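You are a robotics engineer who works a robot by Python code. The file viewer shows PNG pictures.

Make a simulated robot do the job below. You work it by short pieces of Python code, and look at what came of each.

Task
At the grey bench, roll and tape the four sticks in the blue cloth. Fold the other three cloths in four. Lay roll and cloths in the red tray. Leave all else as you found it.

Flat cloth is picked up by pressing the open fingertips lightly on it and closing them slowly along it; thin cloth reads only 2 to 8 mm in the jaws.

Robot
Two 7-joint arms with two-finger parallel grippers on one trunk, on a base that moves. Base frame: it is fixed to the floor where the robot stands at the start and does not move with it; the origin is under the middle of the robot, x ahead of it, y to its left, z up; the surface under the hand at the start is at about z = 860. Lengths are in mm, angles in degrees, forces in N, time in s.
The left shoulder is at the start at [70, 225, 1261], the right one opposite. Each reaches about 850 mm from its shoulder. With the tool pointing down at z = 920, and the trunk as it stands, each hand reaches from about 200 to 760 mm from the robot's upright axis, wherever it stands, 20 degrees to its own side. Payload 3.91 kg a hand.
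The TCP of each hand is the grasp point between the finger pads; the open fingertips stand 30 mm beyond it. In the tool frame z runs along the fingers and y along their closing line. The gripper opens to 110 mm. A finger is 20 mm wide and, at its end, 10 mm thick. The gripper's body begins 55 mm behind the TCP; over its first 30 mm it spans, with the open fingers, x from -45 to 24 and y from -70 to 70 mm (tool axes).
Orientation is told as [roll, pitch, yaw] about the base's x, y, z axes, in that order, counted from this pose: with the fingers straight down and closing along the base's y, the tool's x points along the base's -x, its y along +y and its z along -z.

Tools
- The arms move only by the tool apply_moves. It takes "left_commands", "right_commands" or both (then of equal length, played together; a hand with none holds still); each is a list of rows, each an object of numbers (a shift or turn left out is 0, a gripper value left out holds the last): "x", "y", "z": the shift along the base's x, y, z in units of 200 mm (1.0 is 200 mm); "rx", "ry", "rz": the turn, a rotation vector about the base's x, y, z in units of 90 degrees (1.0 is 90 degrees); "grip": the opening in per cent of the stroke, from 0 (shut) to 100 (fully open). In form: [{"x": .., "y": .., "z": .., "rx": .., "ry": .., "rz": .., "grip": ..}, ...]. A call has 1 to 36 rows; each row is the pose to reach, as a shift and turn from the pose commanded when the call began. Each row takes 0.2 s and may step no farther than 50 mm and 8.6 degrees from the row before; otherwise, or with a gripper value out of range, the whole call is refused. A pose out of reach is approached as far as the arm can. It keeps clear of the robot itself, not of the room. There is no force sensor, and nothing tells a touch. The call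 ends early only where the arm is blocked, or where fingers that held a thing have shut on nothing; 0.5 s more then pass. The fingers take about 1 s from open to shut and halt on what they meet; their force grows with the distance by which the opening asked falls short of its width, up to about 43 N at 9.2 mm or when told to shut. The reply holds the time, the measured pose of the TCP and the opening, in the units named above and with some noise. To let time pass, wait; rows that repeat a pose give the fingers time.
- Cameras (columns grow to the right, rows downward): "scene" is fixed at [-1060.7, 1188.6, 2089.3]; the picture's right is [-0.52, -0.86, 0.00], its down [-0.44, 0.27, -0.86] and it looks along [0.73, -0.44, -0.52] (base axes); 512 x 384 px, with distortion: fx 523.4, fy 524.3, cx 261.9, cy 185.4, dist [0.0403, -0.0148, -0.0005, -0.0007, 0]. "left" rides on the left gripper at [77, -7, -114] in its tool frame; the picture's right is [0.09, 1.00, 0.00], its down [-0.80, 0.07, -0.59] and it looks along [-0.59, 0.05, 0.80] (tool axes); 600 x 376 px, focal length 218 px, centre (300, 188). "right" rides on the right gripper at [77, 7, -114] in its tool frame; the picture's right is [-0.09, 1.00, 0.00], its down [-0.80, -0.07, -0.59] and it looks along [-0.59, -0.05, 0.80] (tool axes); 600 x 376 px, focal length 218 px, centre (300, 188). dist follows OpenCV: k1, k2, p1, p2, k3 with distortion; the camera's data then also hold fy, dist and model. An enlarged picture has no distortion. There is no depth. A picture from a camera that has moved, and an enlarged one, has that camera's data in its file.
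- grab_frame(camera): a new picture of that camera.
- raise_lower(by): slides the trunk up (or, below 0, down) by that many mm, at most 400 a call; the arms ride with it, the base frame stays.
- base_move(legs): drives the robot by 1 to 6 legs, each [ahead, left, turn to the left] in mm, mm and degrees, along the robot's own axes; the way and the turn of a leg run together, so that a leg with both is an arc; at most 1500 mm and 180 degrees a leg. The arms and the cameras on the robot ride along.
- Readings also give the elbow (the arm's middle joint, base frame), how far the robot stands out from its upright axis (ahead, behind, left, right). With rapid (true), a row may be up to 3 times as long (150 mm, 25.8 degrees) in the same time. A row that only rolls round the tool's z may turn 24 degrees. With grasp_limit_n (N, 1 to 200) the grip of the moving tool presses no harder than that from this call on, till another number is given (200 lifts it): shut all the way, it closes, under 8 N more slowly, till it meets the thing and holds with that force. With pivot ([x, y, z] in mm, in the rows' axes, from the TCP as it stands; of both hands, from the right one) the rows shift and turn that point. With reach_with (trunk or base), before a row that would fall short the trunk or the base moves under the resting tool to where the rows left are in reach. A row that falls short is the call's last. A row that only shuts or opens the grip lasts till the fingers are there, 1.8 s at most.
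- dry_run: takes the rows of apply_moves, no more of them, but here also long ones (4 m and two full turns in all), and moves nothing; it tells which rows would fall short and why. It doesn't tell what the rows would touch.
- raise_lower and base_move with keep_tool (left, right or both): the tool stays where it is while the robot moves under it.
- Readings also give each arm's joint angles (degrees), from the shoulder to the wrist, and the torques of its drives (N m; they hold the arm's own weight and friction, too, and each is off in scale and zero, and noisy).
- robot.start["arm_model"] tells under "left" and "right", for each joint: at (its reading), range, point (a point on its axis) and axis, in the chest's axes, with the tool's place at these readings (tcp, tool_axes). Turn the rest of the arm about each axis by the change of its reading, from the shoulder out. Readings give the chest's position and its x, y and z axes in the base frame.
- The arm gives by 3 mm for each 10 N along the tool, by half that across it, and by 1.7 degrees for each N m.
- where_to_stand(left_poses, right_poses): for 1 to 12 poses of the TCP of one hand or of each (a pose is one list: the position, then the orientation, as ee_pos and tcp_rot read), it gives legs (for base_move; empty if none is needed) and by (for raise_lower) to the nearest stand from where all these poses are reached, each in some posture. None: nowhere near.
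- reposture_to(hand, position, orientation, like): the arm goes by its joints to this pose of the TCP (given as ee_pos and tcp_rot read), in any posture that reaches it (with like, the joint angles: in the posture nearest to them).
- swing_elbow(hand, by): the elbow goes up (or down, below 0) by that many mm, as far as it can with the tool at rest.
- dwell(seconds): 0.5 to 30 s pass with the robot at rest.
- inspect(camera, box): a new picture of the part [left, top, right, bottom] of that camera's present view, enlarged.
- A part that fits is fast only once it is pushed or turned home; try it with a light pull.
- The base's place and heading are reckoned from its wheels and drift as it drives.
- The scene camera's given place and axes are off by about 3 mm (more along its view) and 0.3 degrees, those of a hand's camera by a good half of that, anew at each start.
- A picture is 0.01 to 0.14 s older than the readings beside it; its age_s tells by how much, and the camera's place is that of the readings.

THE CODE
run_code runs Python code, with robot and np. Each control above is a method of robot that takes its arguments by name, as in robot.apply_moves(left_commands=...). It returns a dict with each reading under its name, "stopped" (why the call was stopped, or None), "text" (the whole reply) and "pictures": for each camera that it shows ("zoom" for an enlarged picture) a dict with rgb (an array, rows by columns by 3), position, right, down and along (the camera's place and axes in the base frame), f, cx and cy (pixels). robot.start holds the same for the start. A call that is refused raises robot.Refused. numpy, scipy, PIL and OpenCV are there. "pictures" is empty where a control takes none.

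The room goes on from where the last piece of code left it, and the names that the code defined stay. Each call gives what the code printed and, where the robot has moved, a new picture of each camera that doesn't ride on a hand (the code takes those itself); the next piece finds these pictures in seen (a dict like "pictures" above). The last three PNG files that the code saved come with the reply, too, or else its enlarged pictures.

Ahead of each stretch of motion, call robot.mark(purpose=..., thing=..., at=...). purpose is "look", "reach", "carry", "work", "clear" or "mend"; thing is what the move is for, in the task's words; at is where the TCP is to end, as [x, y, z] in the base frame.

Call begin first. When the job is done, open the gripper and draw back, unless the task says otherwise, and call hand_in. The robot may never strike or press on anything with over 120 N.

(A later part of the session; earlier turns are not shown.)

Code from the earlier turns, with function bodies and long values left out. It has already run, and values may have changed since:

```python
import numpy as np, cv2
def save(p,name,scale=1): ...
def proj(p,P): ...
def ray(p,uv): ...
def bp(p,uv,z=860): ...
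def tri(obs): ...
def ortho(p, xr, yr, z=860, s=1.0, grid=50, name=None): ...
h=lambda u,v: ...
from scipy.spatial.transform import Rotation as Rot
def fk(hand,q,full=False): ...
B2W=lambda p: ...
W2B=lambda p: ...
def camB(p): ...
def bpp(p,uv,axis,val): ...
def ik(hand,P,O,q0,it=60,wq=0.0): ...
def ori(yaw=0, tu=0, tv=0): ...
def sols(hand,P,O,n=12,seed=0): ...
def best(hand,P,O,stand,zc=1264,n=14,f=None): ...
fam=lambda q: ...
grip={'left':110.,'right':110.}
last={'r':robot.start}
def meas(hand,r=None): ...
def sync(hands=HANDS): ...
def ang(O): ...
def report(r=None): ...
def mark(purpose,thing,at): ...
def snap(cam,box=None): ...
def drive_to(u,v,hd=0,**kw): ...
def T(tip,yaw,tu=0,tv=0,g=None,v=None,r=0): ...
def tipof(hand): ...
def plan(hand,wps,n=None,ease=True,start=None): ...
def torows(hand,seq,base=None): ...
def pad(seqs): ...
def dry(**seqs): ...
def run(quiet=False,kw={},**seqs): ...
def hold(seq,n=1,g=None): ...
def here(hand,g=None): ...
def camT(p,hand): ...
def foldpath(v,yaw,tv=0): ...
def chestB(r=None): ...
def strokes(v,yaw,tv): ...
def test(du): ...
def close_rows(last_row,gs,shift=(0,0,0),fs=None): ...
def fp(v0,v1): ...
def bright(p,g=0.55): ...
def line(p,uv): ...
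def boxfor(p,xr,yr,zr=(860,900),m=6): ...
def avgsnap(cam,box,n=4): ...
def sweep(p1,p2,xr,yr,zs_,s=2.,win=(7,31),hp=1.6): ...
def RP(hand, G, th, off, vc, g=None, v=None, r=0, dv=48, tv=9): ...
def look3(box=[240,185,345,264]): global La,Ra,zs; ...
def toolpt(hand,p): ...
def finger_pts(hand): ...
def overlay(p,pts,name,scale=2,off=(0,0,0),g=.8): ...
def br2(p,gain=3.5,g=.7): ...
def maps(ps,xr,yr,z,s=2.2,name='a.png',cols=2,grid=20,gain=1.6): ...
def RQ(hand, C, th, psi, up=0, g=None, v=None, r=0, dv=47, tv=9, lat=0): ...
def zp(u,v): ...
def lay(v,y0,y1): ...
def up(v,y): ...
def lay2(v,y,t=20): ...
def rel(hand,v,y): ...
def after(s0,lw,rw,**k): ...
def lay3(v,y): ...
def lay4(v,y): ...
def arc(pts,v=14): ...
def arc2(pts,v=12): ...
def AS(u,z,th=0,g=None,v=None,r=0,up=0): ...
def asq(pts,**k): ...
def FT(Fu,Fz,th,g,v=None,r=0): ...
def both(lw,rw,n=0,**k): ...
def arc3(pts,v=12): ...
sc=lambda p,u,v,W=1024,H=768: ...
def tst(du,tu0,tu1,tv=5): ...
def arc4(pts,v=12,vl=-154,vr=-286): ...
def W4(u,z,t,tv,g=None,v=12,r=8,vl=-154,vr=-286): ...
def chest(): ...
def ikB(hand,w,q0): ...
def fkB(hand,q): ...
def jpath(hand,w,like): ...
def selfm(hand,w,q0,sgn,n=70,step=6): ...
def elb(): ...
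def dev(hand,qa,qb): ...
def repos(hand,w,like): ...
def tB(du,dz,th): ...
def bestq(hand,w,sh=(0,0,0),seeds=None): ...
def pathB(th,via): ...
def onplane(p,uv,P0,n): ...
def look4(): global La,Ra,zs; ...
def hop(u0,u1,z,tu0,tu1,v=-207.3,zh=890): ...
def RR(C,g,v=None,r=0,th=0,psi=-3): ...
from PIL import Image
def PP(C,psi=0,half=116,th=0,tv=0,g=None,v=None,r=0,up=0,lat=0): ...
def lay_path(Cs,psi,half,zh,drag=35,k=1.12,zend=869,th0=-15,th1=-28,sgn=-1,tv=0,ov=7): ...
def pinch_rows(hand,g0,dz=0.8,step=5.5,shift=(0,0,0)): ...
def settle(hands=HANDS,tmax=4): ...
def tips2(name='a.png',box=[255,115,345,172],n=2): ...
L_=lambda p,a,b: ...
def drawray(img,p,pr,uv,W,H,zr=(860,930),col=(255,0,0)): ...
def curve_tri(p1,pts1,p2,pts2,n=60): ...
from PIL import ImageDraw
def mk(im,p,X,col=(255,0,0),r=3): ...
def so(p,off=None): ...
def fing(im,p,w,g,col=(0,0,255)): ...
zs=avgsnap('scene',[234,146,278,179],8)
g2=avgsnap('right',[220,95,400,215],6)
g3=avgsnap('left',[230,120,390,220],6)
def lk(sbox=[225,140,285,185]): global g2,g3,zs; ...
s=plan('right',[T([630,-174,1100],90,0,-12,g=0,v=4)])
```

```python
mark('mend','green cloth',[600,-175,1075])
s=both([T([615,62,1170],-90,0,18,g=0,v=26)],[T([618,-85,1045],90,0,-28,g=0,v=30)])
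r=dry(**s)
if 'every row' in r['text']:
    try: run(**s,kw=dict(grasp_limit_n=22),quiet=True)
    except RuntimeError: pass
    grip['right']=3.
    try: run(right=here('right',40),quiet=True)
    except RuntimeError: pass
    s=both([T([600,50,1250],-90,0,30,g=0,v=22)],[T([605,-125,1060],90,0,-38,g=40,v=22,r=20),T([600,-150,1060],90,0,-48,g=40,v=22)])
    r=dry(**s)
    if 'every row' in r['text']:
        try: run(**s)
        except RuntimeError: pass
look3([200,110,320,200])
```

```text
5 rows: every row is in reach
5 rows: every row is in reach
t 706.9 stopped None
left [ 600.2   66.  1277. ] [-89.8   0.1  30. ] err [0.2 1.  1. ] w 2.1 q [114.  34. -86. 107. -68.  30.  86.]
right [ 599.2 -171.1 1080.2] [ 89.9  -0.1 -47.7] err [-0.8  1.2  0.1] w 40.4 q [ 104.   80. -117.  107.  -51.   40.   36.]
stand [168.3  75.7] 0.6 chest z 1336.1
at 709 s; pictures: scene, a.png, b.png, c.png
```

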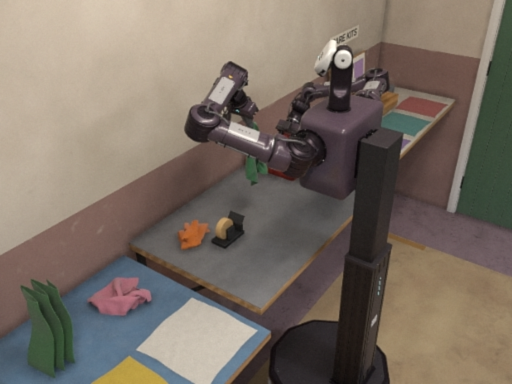

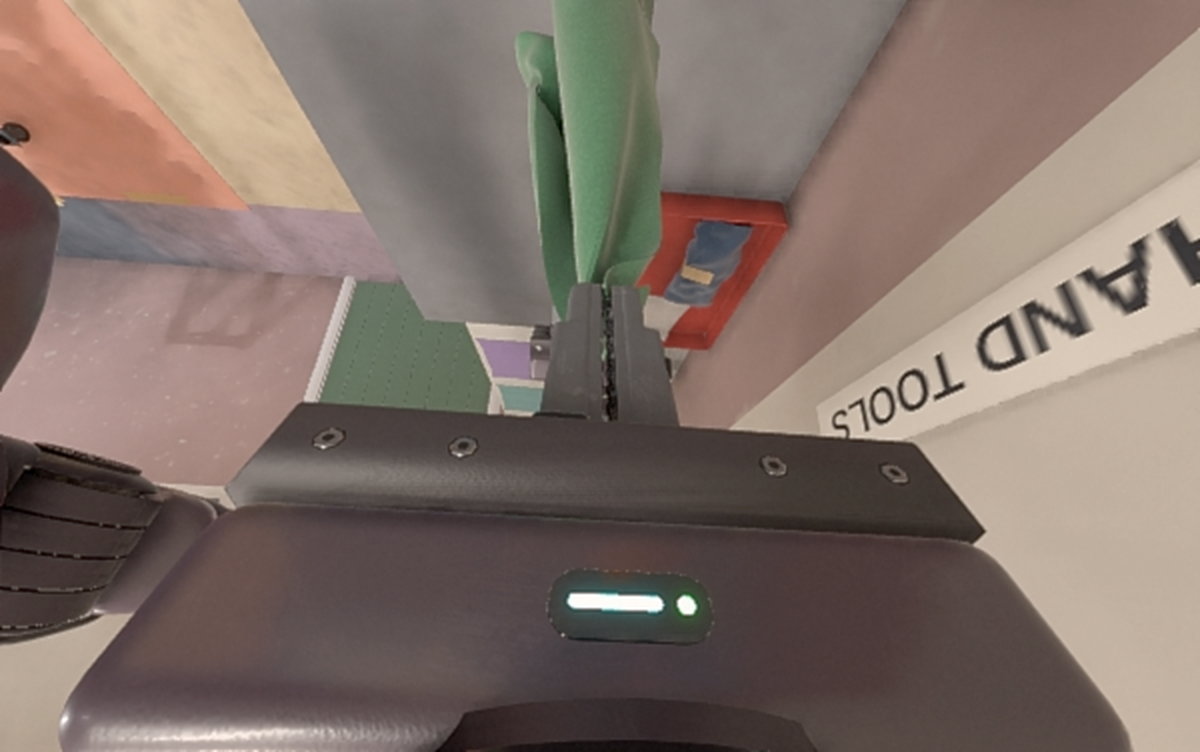

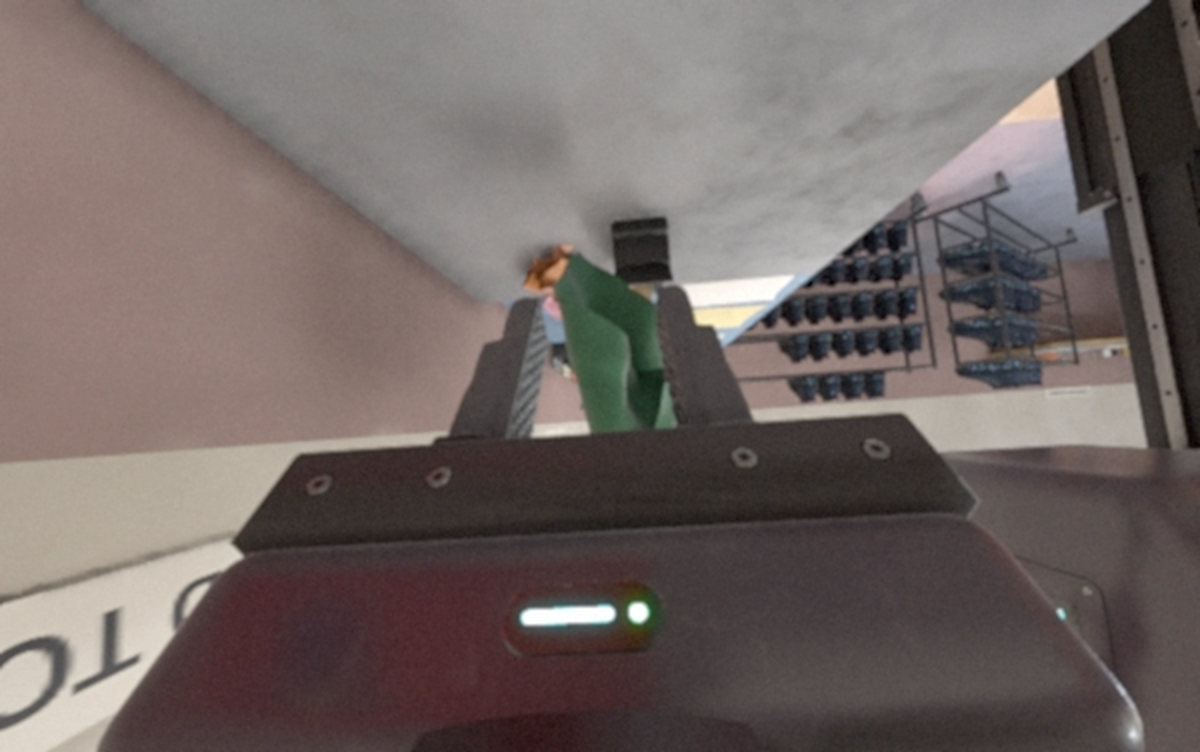

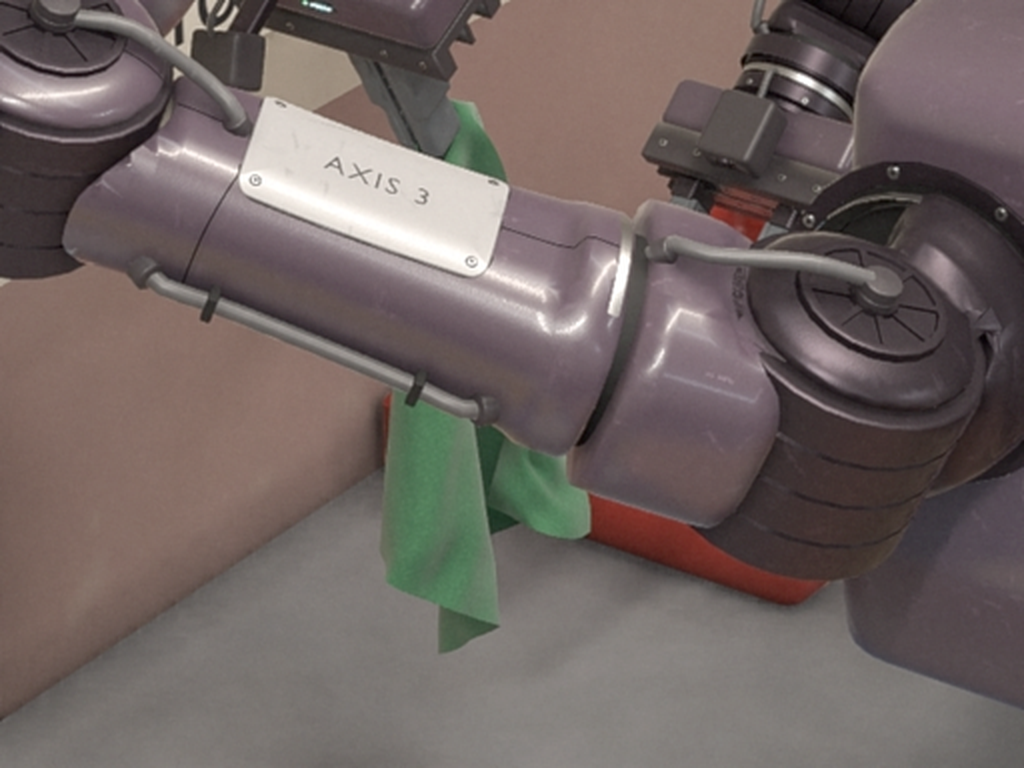

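```python
zs=avgsnap('scene',[228,150,284,192],6); Image.fromarray(br2(zs,1.7,.7)).resize((1024,768),Image.LANCZOS).save('c.png')
g2=avgsnap('right',[230,115,390,220],6); Image.fromarray(br2(g2,2.0,.7)).resize((1200,752),Image.LANCZOS).save('b.png')
g3=avgsnap('left',[200,0,420,150],4); Image.fromarray(br2(g3,1.6,.7)).resize((1200,752),Image.LANCZOS).save('a.png')
```

```text
at 710 s; pictures: c.png, b.png, a.png
```

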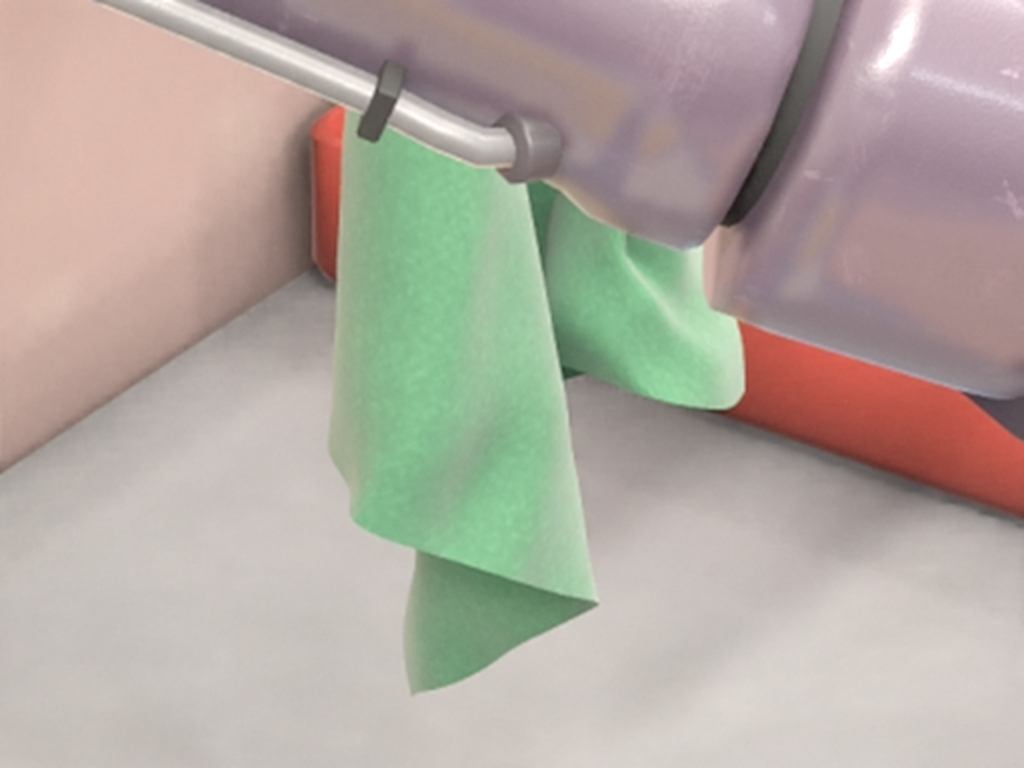

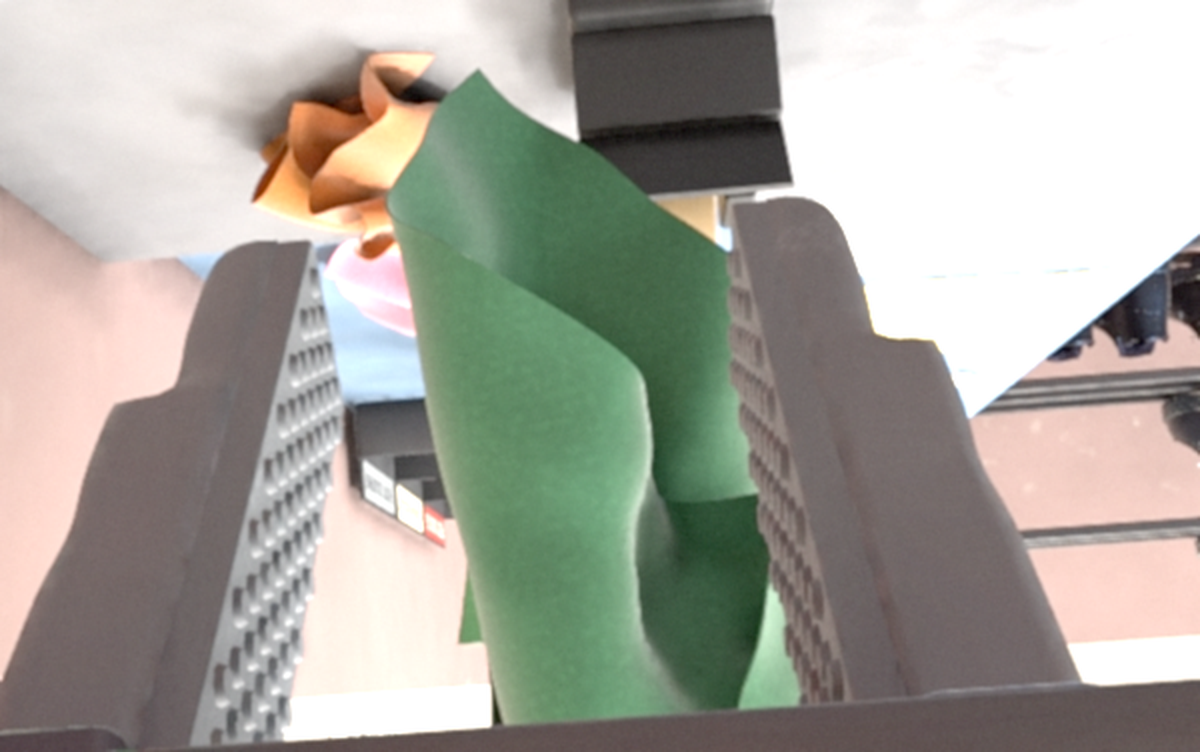

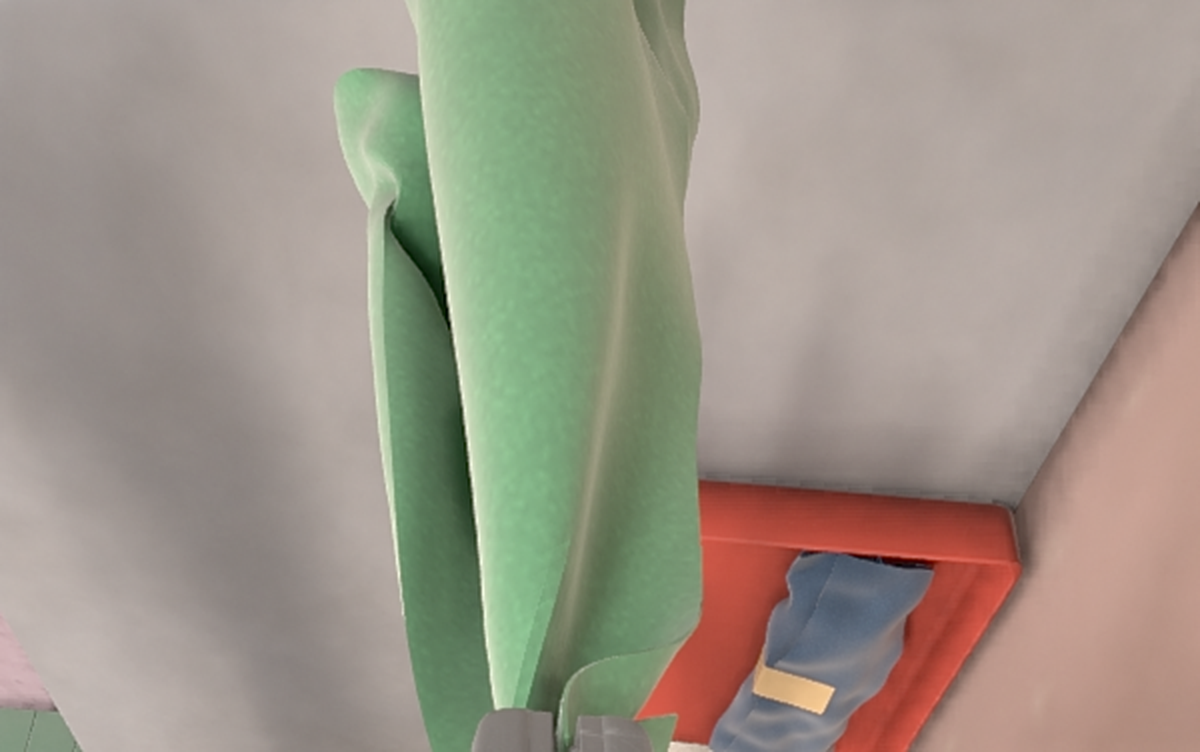

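```python
zs2=avgsnap('scene',[228,150,284,192],3); g4=avgsnap('right',[230,115,390,220],3)
print(np.abs(zs2['rgb']-zs['rgb']).mean(),np.abs(g4['rgb']-g2['rgb']).mean())
print('bottom',tri([(so(zs),sc(zs,413,694)),(g2,L_(g2,478,68))]))
for v in (0,30,60,90,120): print(v,bpp(g2,L_(g2,458,642),1,v))
im=Image.fromarray(br2(zs2,1.7,.7)).resize((1024,768),Image.LANCZOS)
for v in (0,30,60,90,120): x,y=mk(im,so(zs2),bpp(g2,L_(g2,458,642),1,v)); ImageDraw.Draw(im).text((x+5,y),str(v),fill=(255,0,0))
im.save('c.png')
Image.fromarray(br2(g4,2.0,.7)).resize((1200,752),Image.LANCZOS).save('b.png')
La=avgsnap('left',[150,0,450,188],3); im=Image.fromarray(br2(La,1.6,.7)).resize((1200,752),Image.LANCZOS)
for v in (0,30,60,90,120): x,y=mk(im,La,bpp(g2,L_(g2,458,642),1,v)); ImageDraw.Draw(im).text((x+5,y),str(v),fill=(255,0,0))
im.save('a.png')
```

```text
0.65008944 3.4227524
bottom (array([615.2,  34. , 959.5]), [array([-0.7, -0.2]), array([ 0.4, -0.4])])
0 [ 624.4    0.  1090.2]
30 [ 627.6   30.  1089.3]
60 [ 630.7   60.  1088.5]
90 [ 633.8   90.  1087.6]
120 [ 636.9  120.  1086.7]
at 710 s; pictures: c.png, b.png, a.png
```

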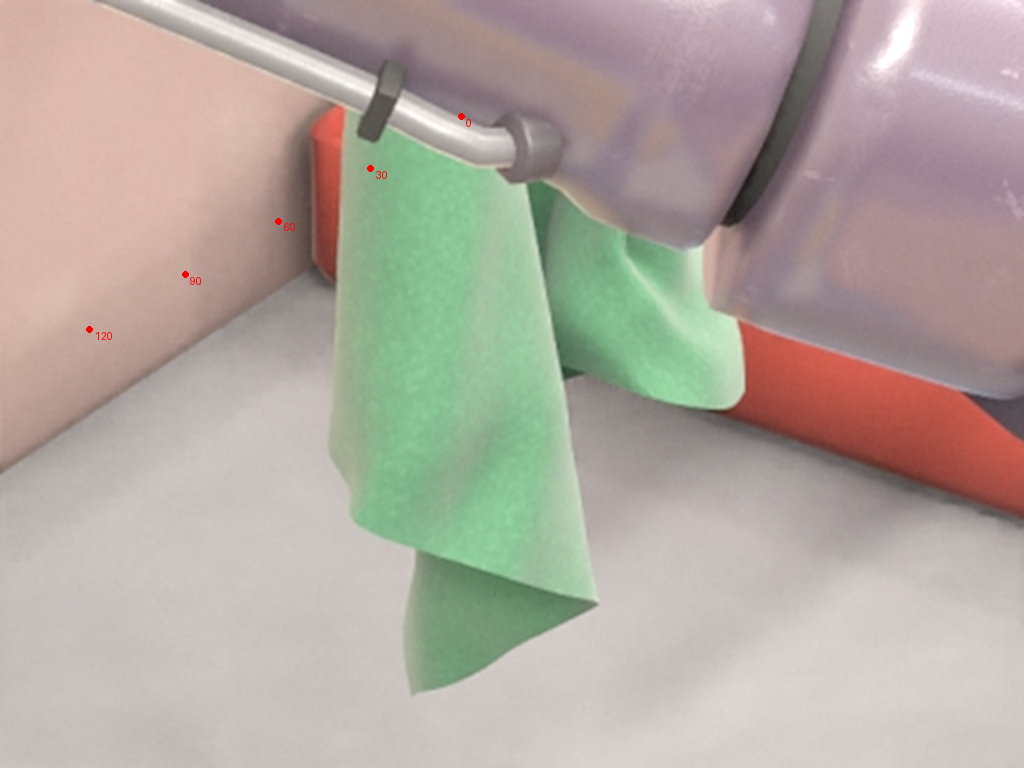

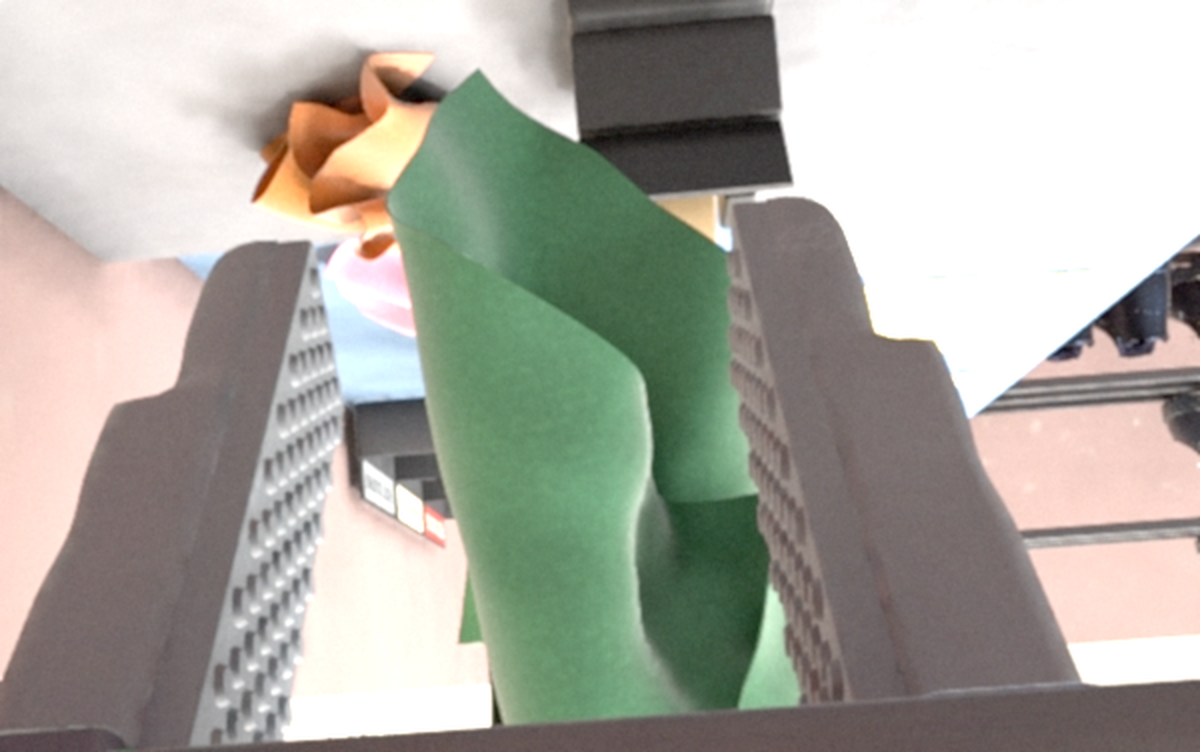

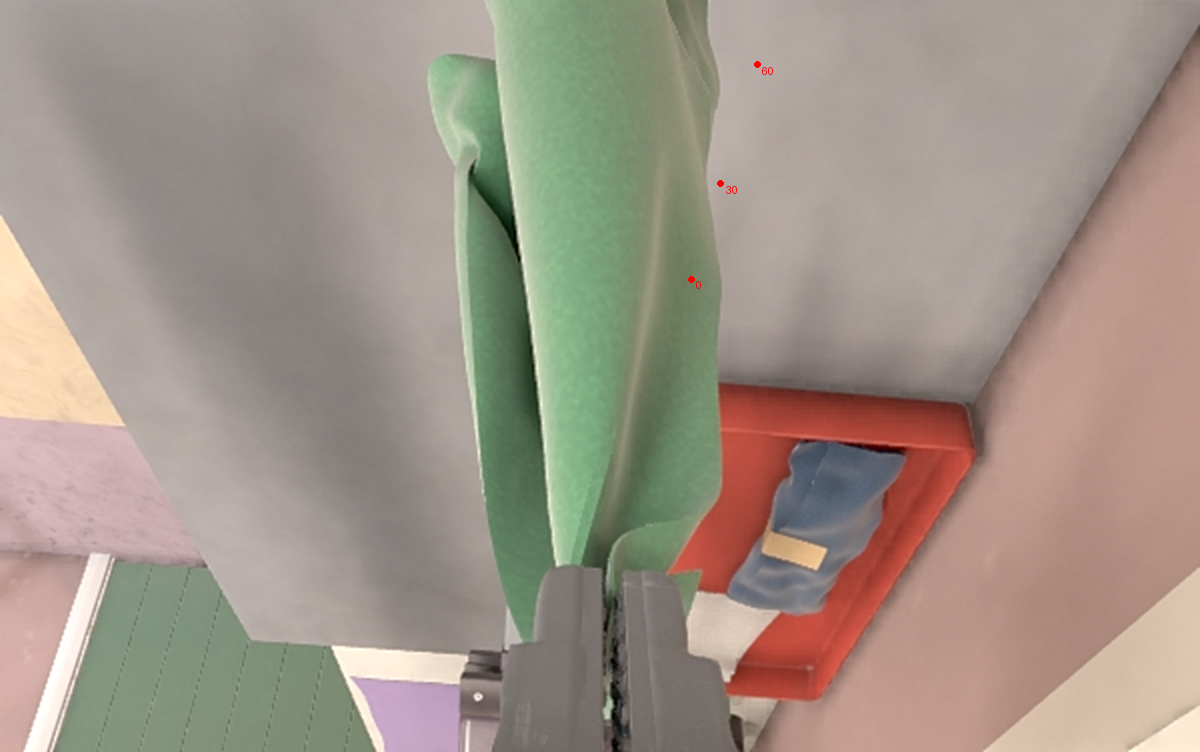

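```python
mark('reach','green cloth',[600,-150,1090])
s=both([T([595,50,1250],-180,0,12,g=0)],[T([598,-115,1085],90,0,-72,g=85)])
print(len(s['left'])); r=dry(**s)
if 'every row' in r['text']:
    try: run(**s)
    except RuntimeError: pass
last['r']=robot.dwell(seconds=1.0)
zs=avgsnap('scene',[222,140,294,194],3); Image.fromarray(br2(zs,1.7,.7)).resize((1024,768),Image.LANCZOS).save('c.png')
g2=avgsnap('right',[190,75,410,215],4); Image.fromarray(br2(g2,1.8,.7)).resize((1200,752),Image.LANCZOS).save('b.png')
g3=avgsnap('left',[150,0,450,200],3); Image.fromarray(br2(g3,1.6,.7)).resize((1200,752),Image.LANCZOS).save('a.png')
```

```text
13
13 rows: every row is in reach
t 713.4 stopped None
left [ 594.5   56.6 1279.8] [179.9   0.   12.2] err [-0.5  0.4  0.5] w 2.1 q [ 134.   18. -104.  100.  -67.   42.   -1.]
right [ 597.5 -142.4 1094.5] [ 89.1  -0.6 -72.1] err [-0.5  1.2  0.2] w 83.4 q [  91.   81. -115.  104.  -23.   57.   45.]
stand [168.4  75.8] 0.6 chest z 1335.3
at 715 s; pictures: scene, c.png, b.png, a.png
```

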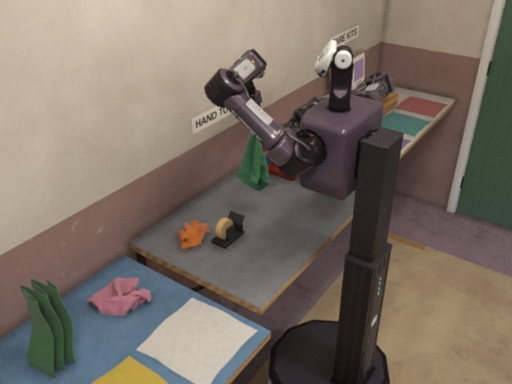

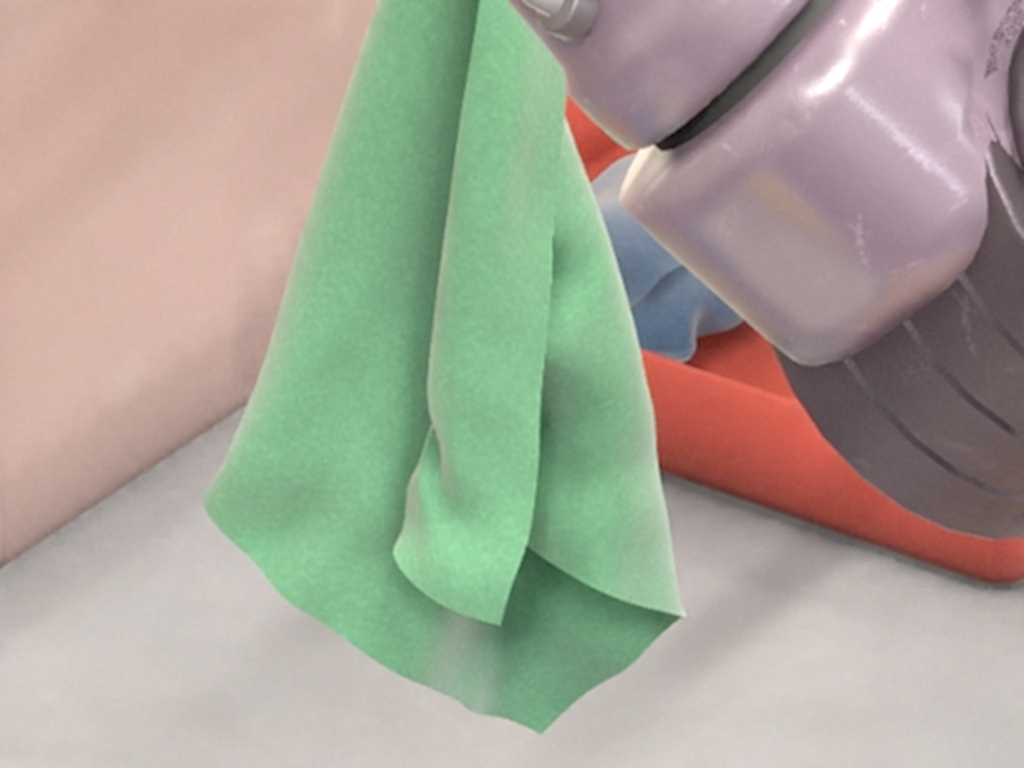

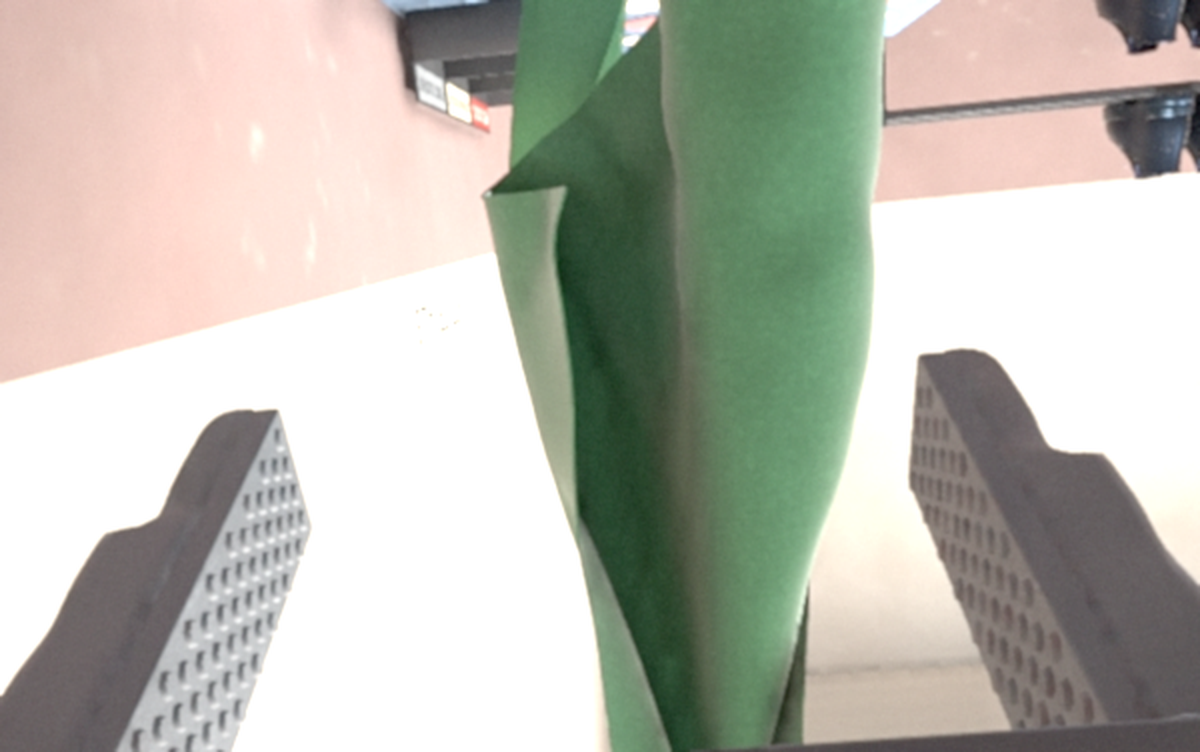

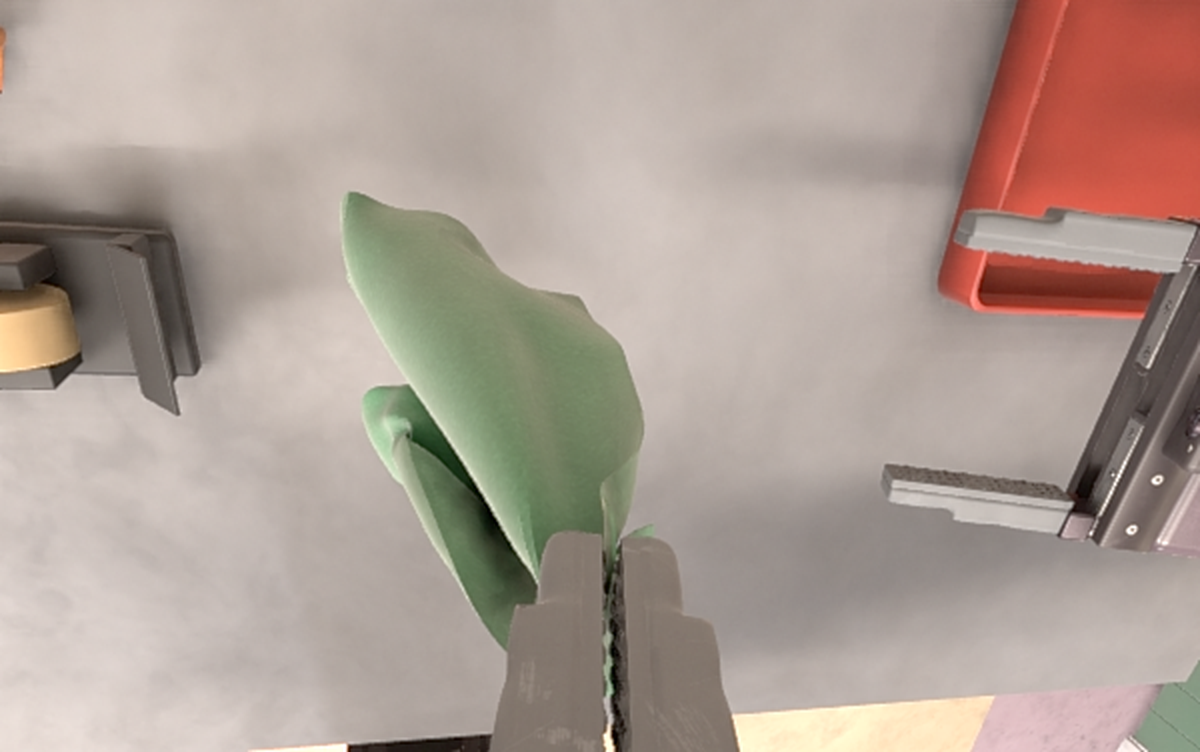

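```python
g3=avgsnap('left',[250,50,350,150],6); g2=avgsnap('right',[250,80,330,140],6)
im=Image.fromarray(br2(g3,1.6,.7)).resize((1200,752),Image.LANCZOS); im.save('c.png')
Image.fromarray(br2(g2,1.9,.7)).resize((1200,752),Image.LANCZOS).save('b.png')
g2w=avgsnap('right',[190,75,410,215],2)
for p,c in (((566,187),(255,0,0)),((487,195),(0,0,255))):
  for v in range(-20,71,10):
    X=bpp(g2w,L_(g2w,*p),1,v); x,y=mk(im,g3,X,c); ImageDraw.Draw(im).text((x+5,y),str(v),fill=c)
  print(bpp(g2w,L_(g2w,*p),1,20))
im.save('a.png')
```

```text
[ 606.5   20.  1048.2]
[ 625.5   20.  1048.3]
at 715 s; pictures: c.png, b.png, a.png
```

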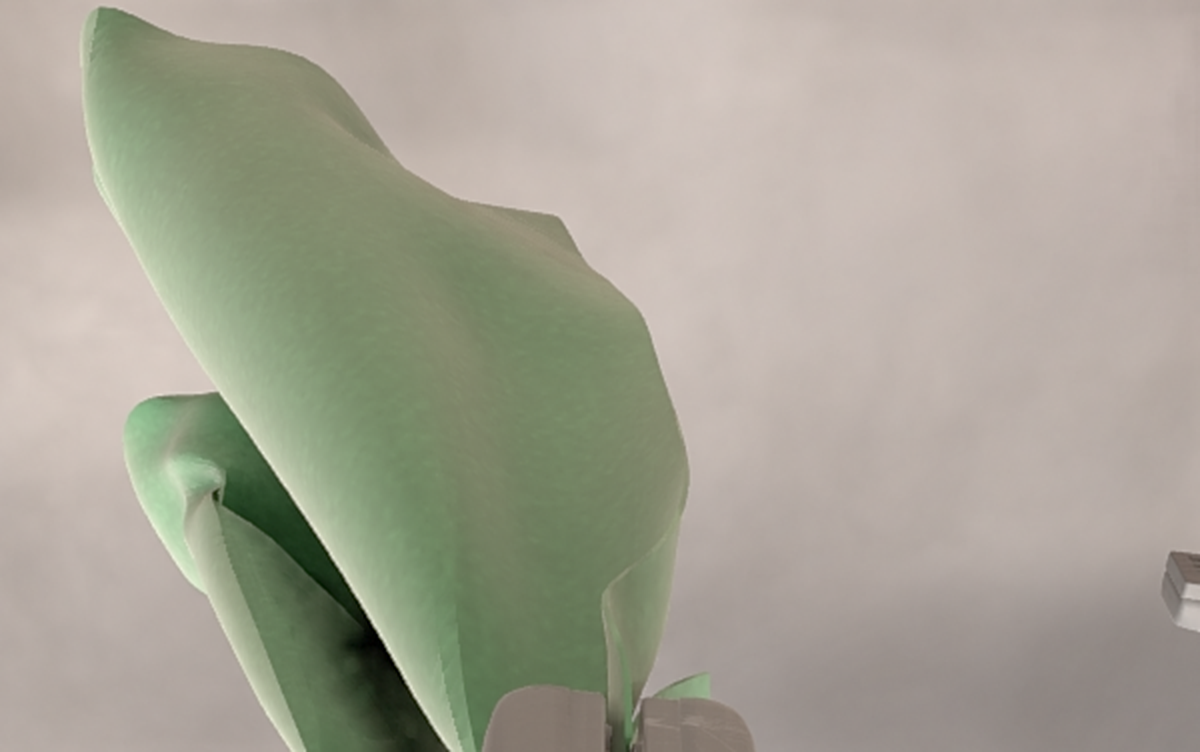

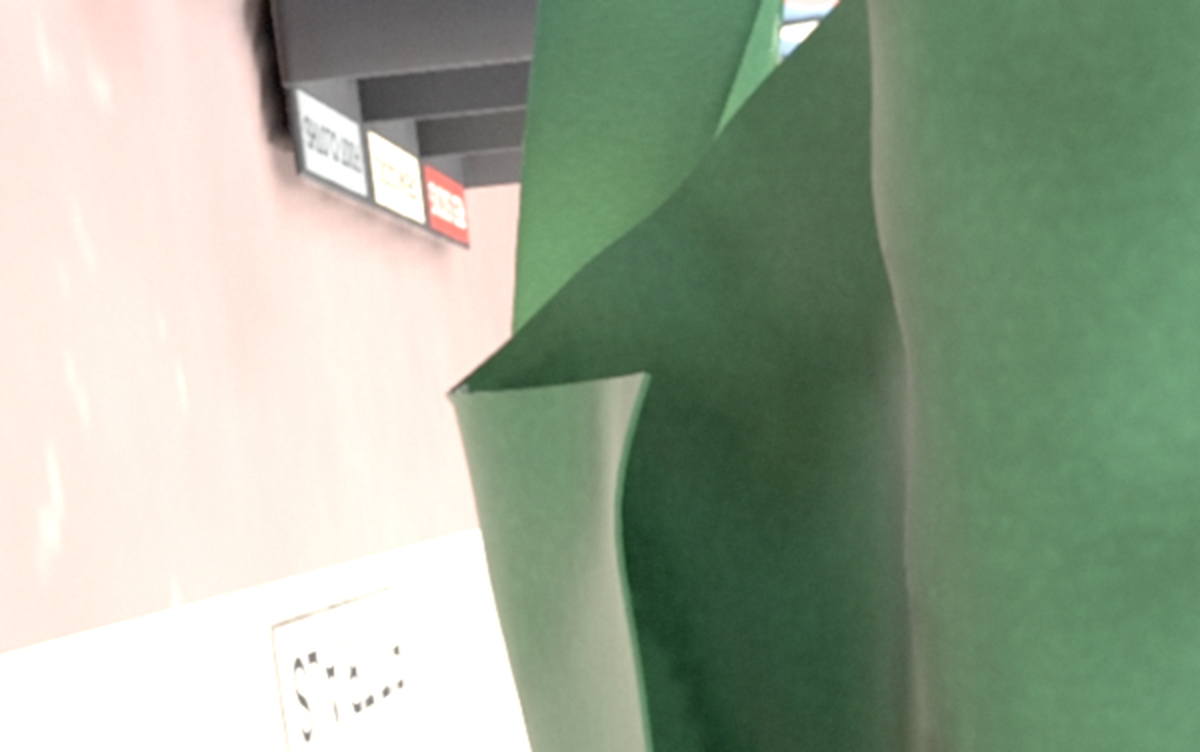

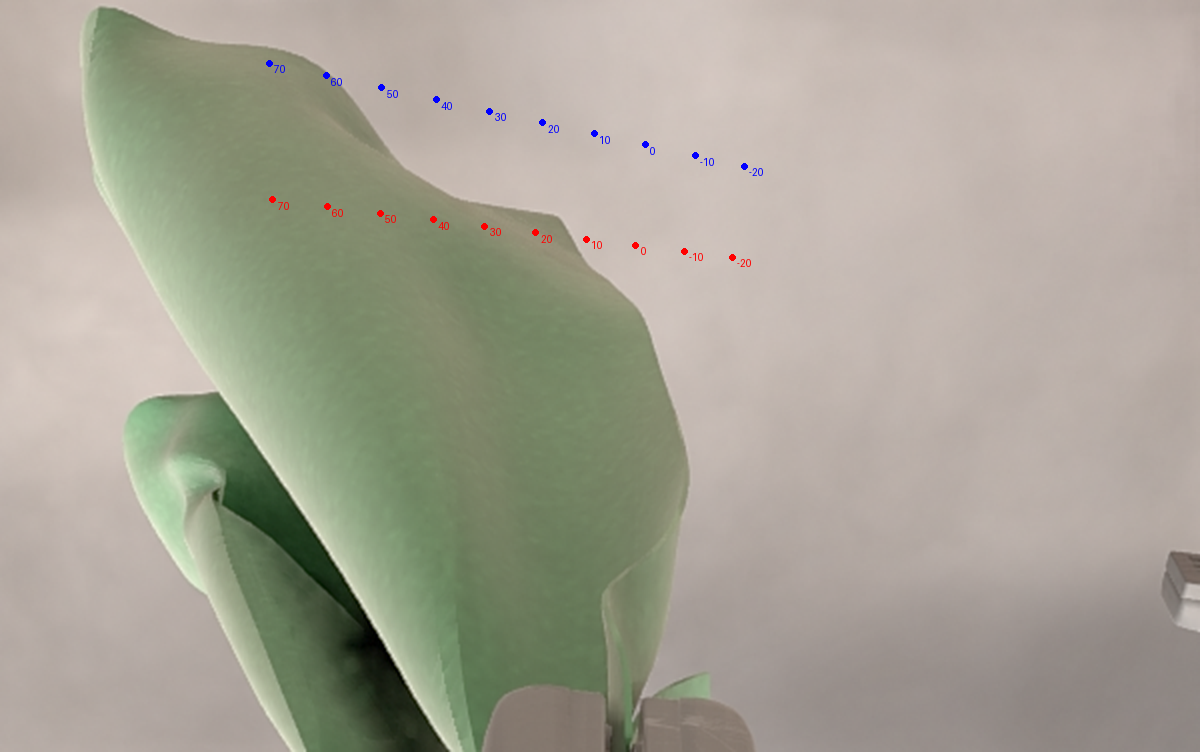

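```python
Cc,e=tri([(g3,L_(g3,558,216)),(g2,L_(g2,648,373))]); print(Cc,e)
def TA(tip,az,yaw,tu,tv,g=None,v=None,r=0,back=0):
    O=Rot.from_rotvec([0,0,np.radians(az)]).as_matrix()@ori(yaw,tu,tv); return dict(P=np.array(tip,float)-(30+back)*O[:,2],O=O,g=g,v=v,r=r)
Gt=Cc+np.array([6.5,16,10])
mark('reach','green cloth',TA(Gt,-18,90,0,-76)['P'])
s=plan('right',[TA(Gt,-18,90,0,-76,g=30,back=50,v=25)])
r=dry(right=s)
if 'every row' in r['text']: run(right=s)
g5=avgsnap('right',[230,100,370,190],4); im=Image.fromarray(br2(g5,1.8,.7)).resize((1200,752),Image.LANCZOS); mk(im,g5,Cc); fing(im,g5,TA(Gt,-18,90,0,-76),30); im.save('b.png')
g6=avgsnap('left',[250,50,410,150],4); im=Image.fromarray(br2(g6,1.6,.7)).resize((1200,752),Image.LANCZOS); fing(im,g6,TA(Gt,-18,90,0,-76),30); im.save('a.png')
zs=avgsnap('scene',[222,140,294,194],2); Image.fromarray(br2(zs,1.7,.7)).resize((1024,768),Image.LANCZOS).save('c.png')
```

```text
[ 607.8   15.7 1048. ] [array([-0.5,  5.1]), array([-8.9, -0.7])]
6 rows: every row is in reach
t 716.4 stopped None
left [ 594.9   56.9 1279.6] [-179.9    0.1   12.2] err [-0.1  0.6  0.3] w 2.1 q [ 134.   18. -104.  100.  -67.   42.   -0.]
right [ 589.3  -41.1 1077.9] [ 36.3 -51.4 -67. ] err [-1.   1.   0.5] w 48.3 q [  80.   79. -119.  121.    6.   26.   58.]
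stand [168.5  75.7] 0.6 chest z 1336.1
at 717 s; pictures: scene, b.png, a.png, c.png
```

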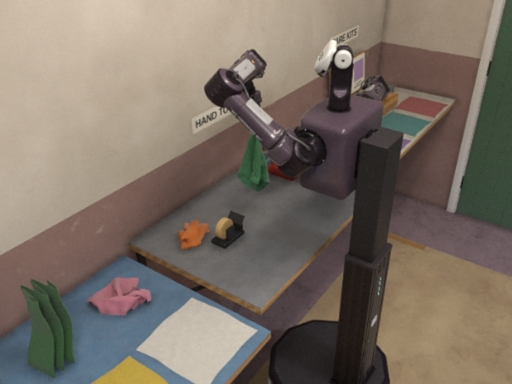

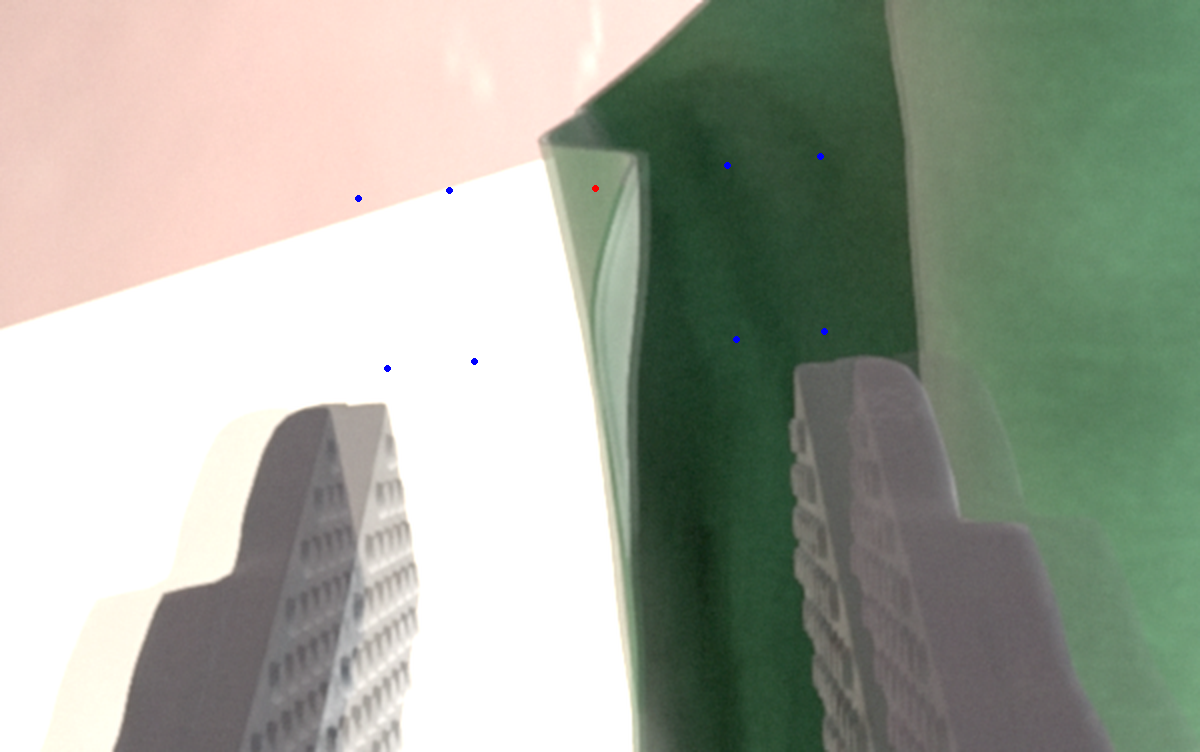

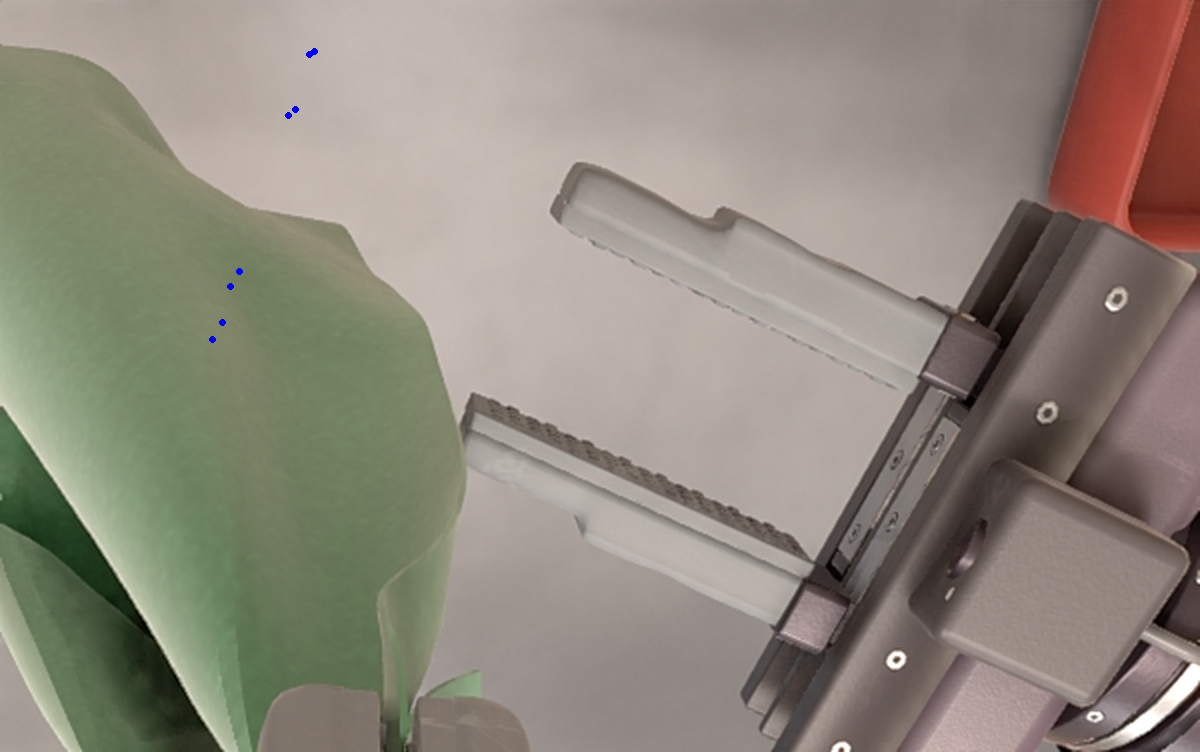

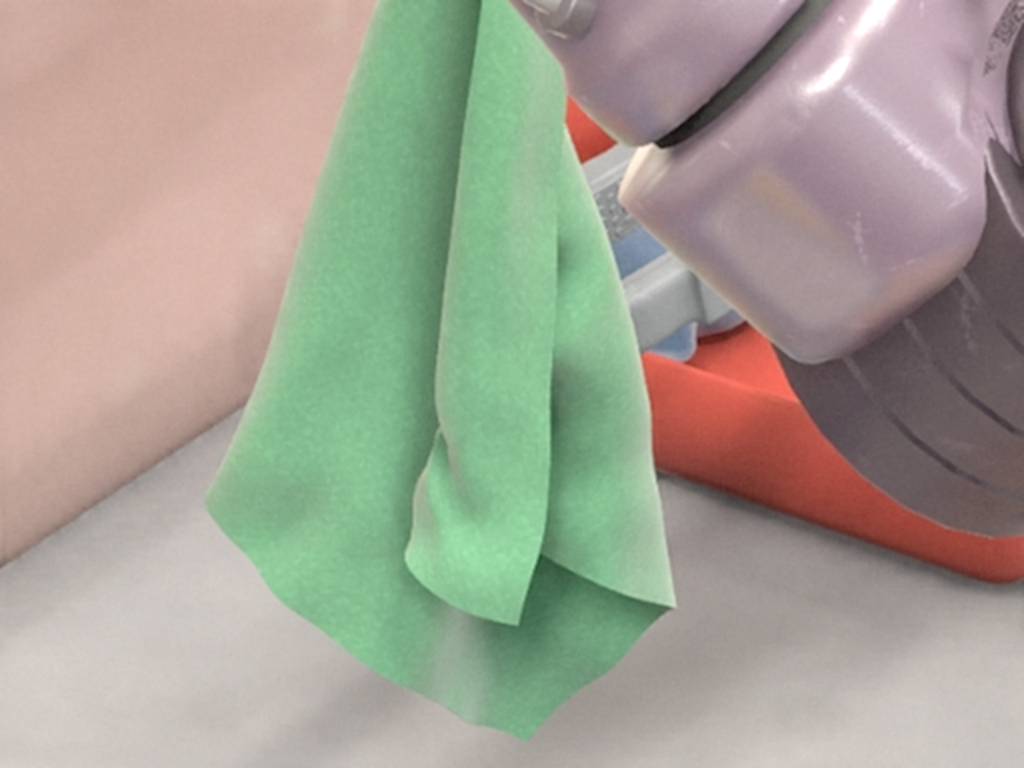

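```python
g5=avgsnap('right',[260,100,340,160],4); im=Image.fromarray(br2(g5,1.8,.7)).resize((1200,752),Image.LANCZOS); im.save('b.png')
for v in (10,20,30,40): x,y=mk(im,g5,bpp(g2,L_(g2,648,373),1,v)); ImageDraw.Draw(im).text((x+5,y),str(v),fill=(255,0,0))
for v in (30,40,50,60,70): x,y=mk(im,g5,bpp(g2,L_(g2,450,395),1,v),(0,0,255)); ImageDraw.Draw(im).text((x+5,y),str(v),fill=(0,0,255))
im.save('a.png')
```

```text
at 717 s; pictures: b.png, a.png
```

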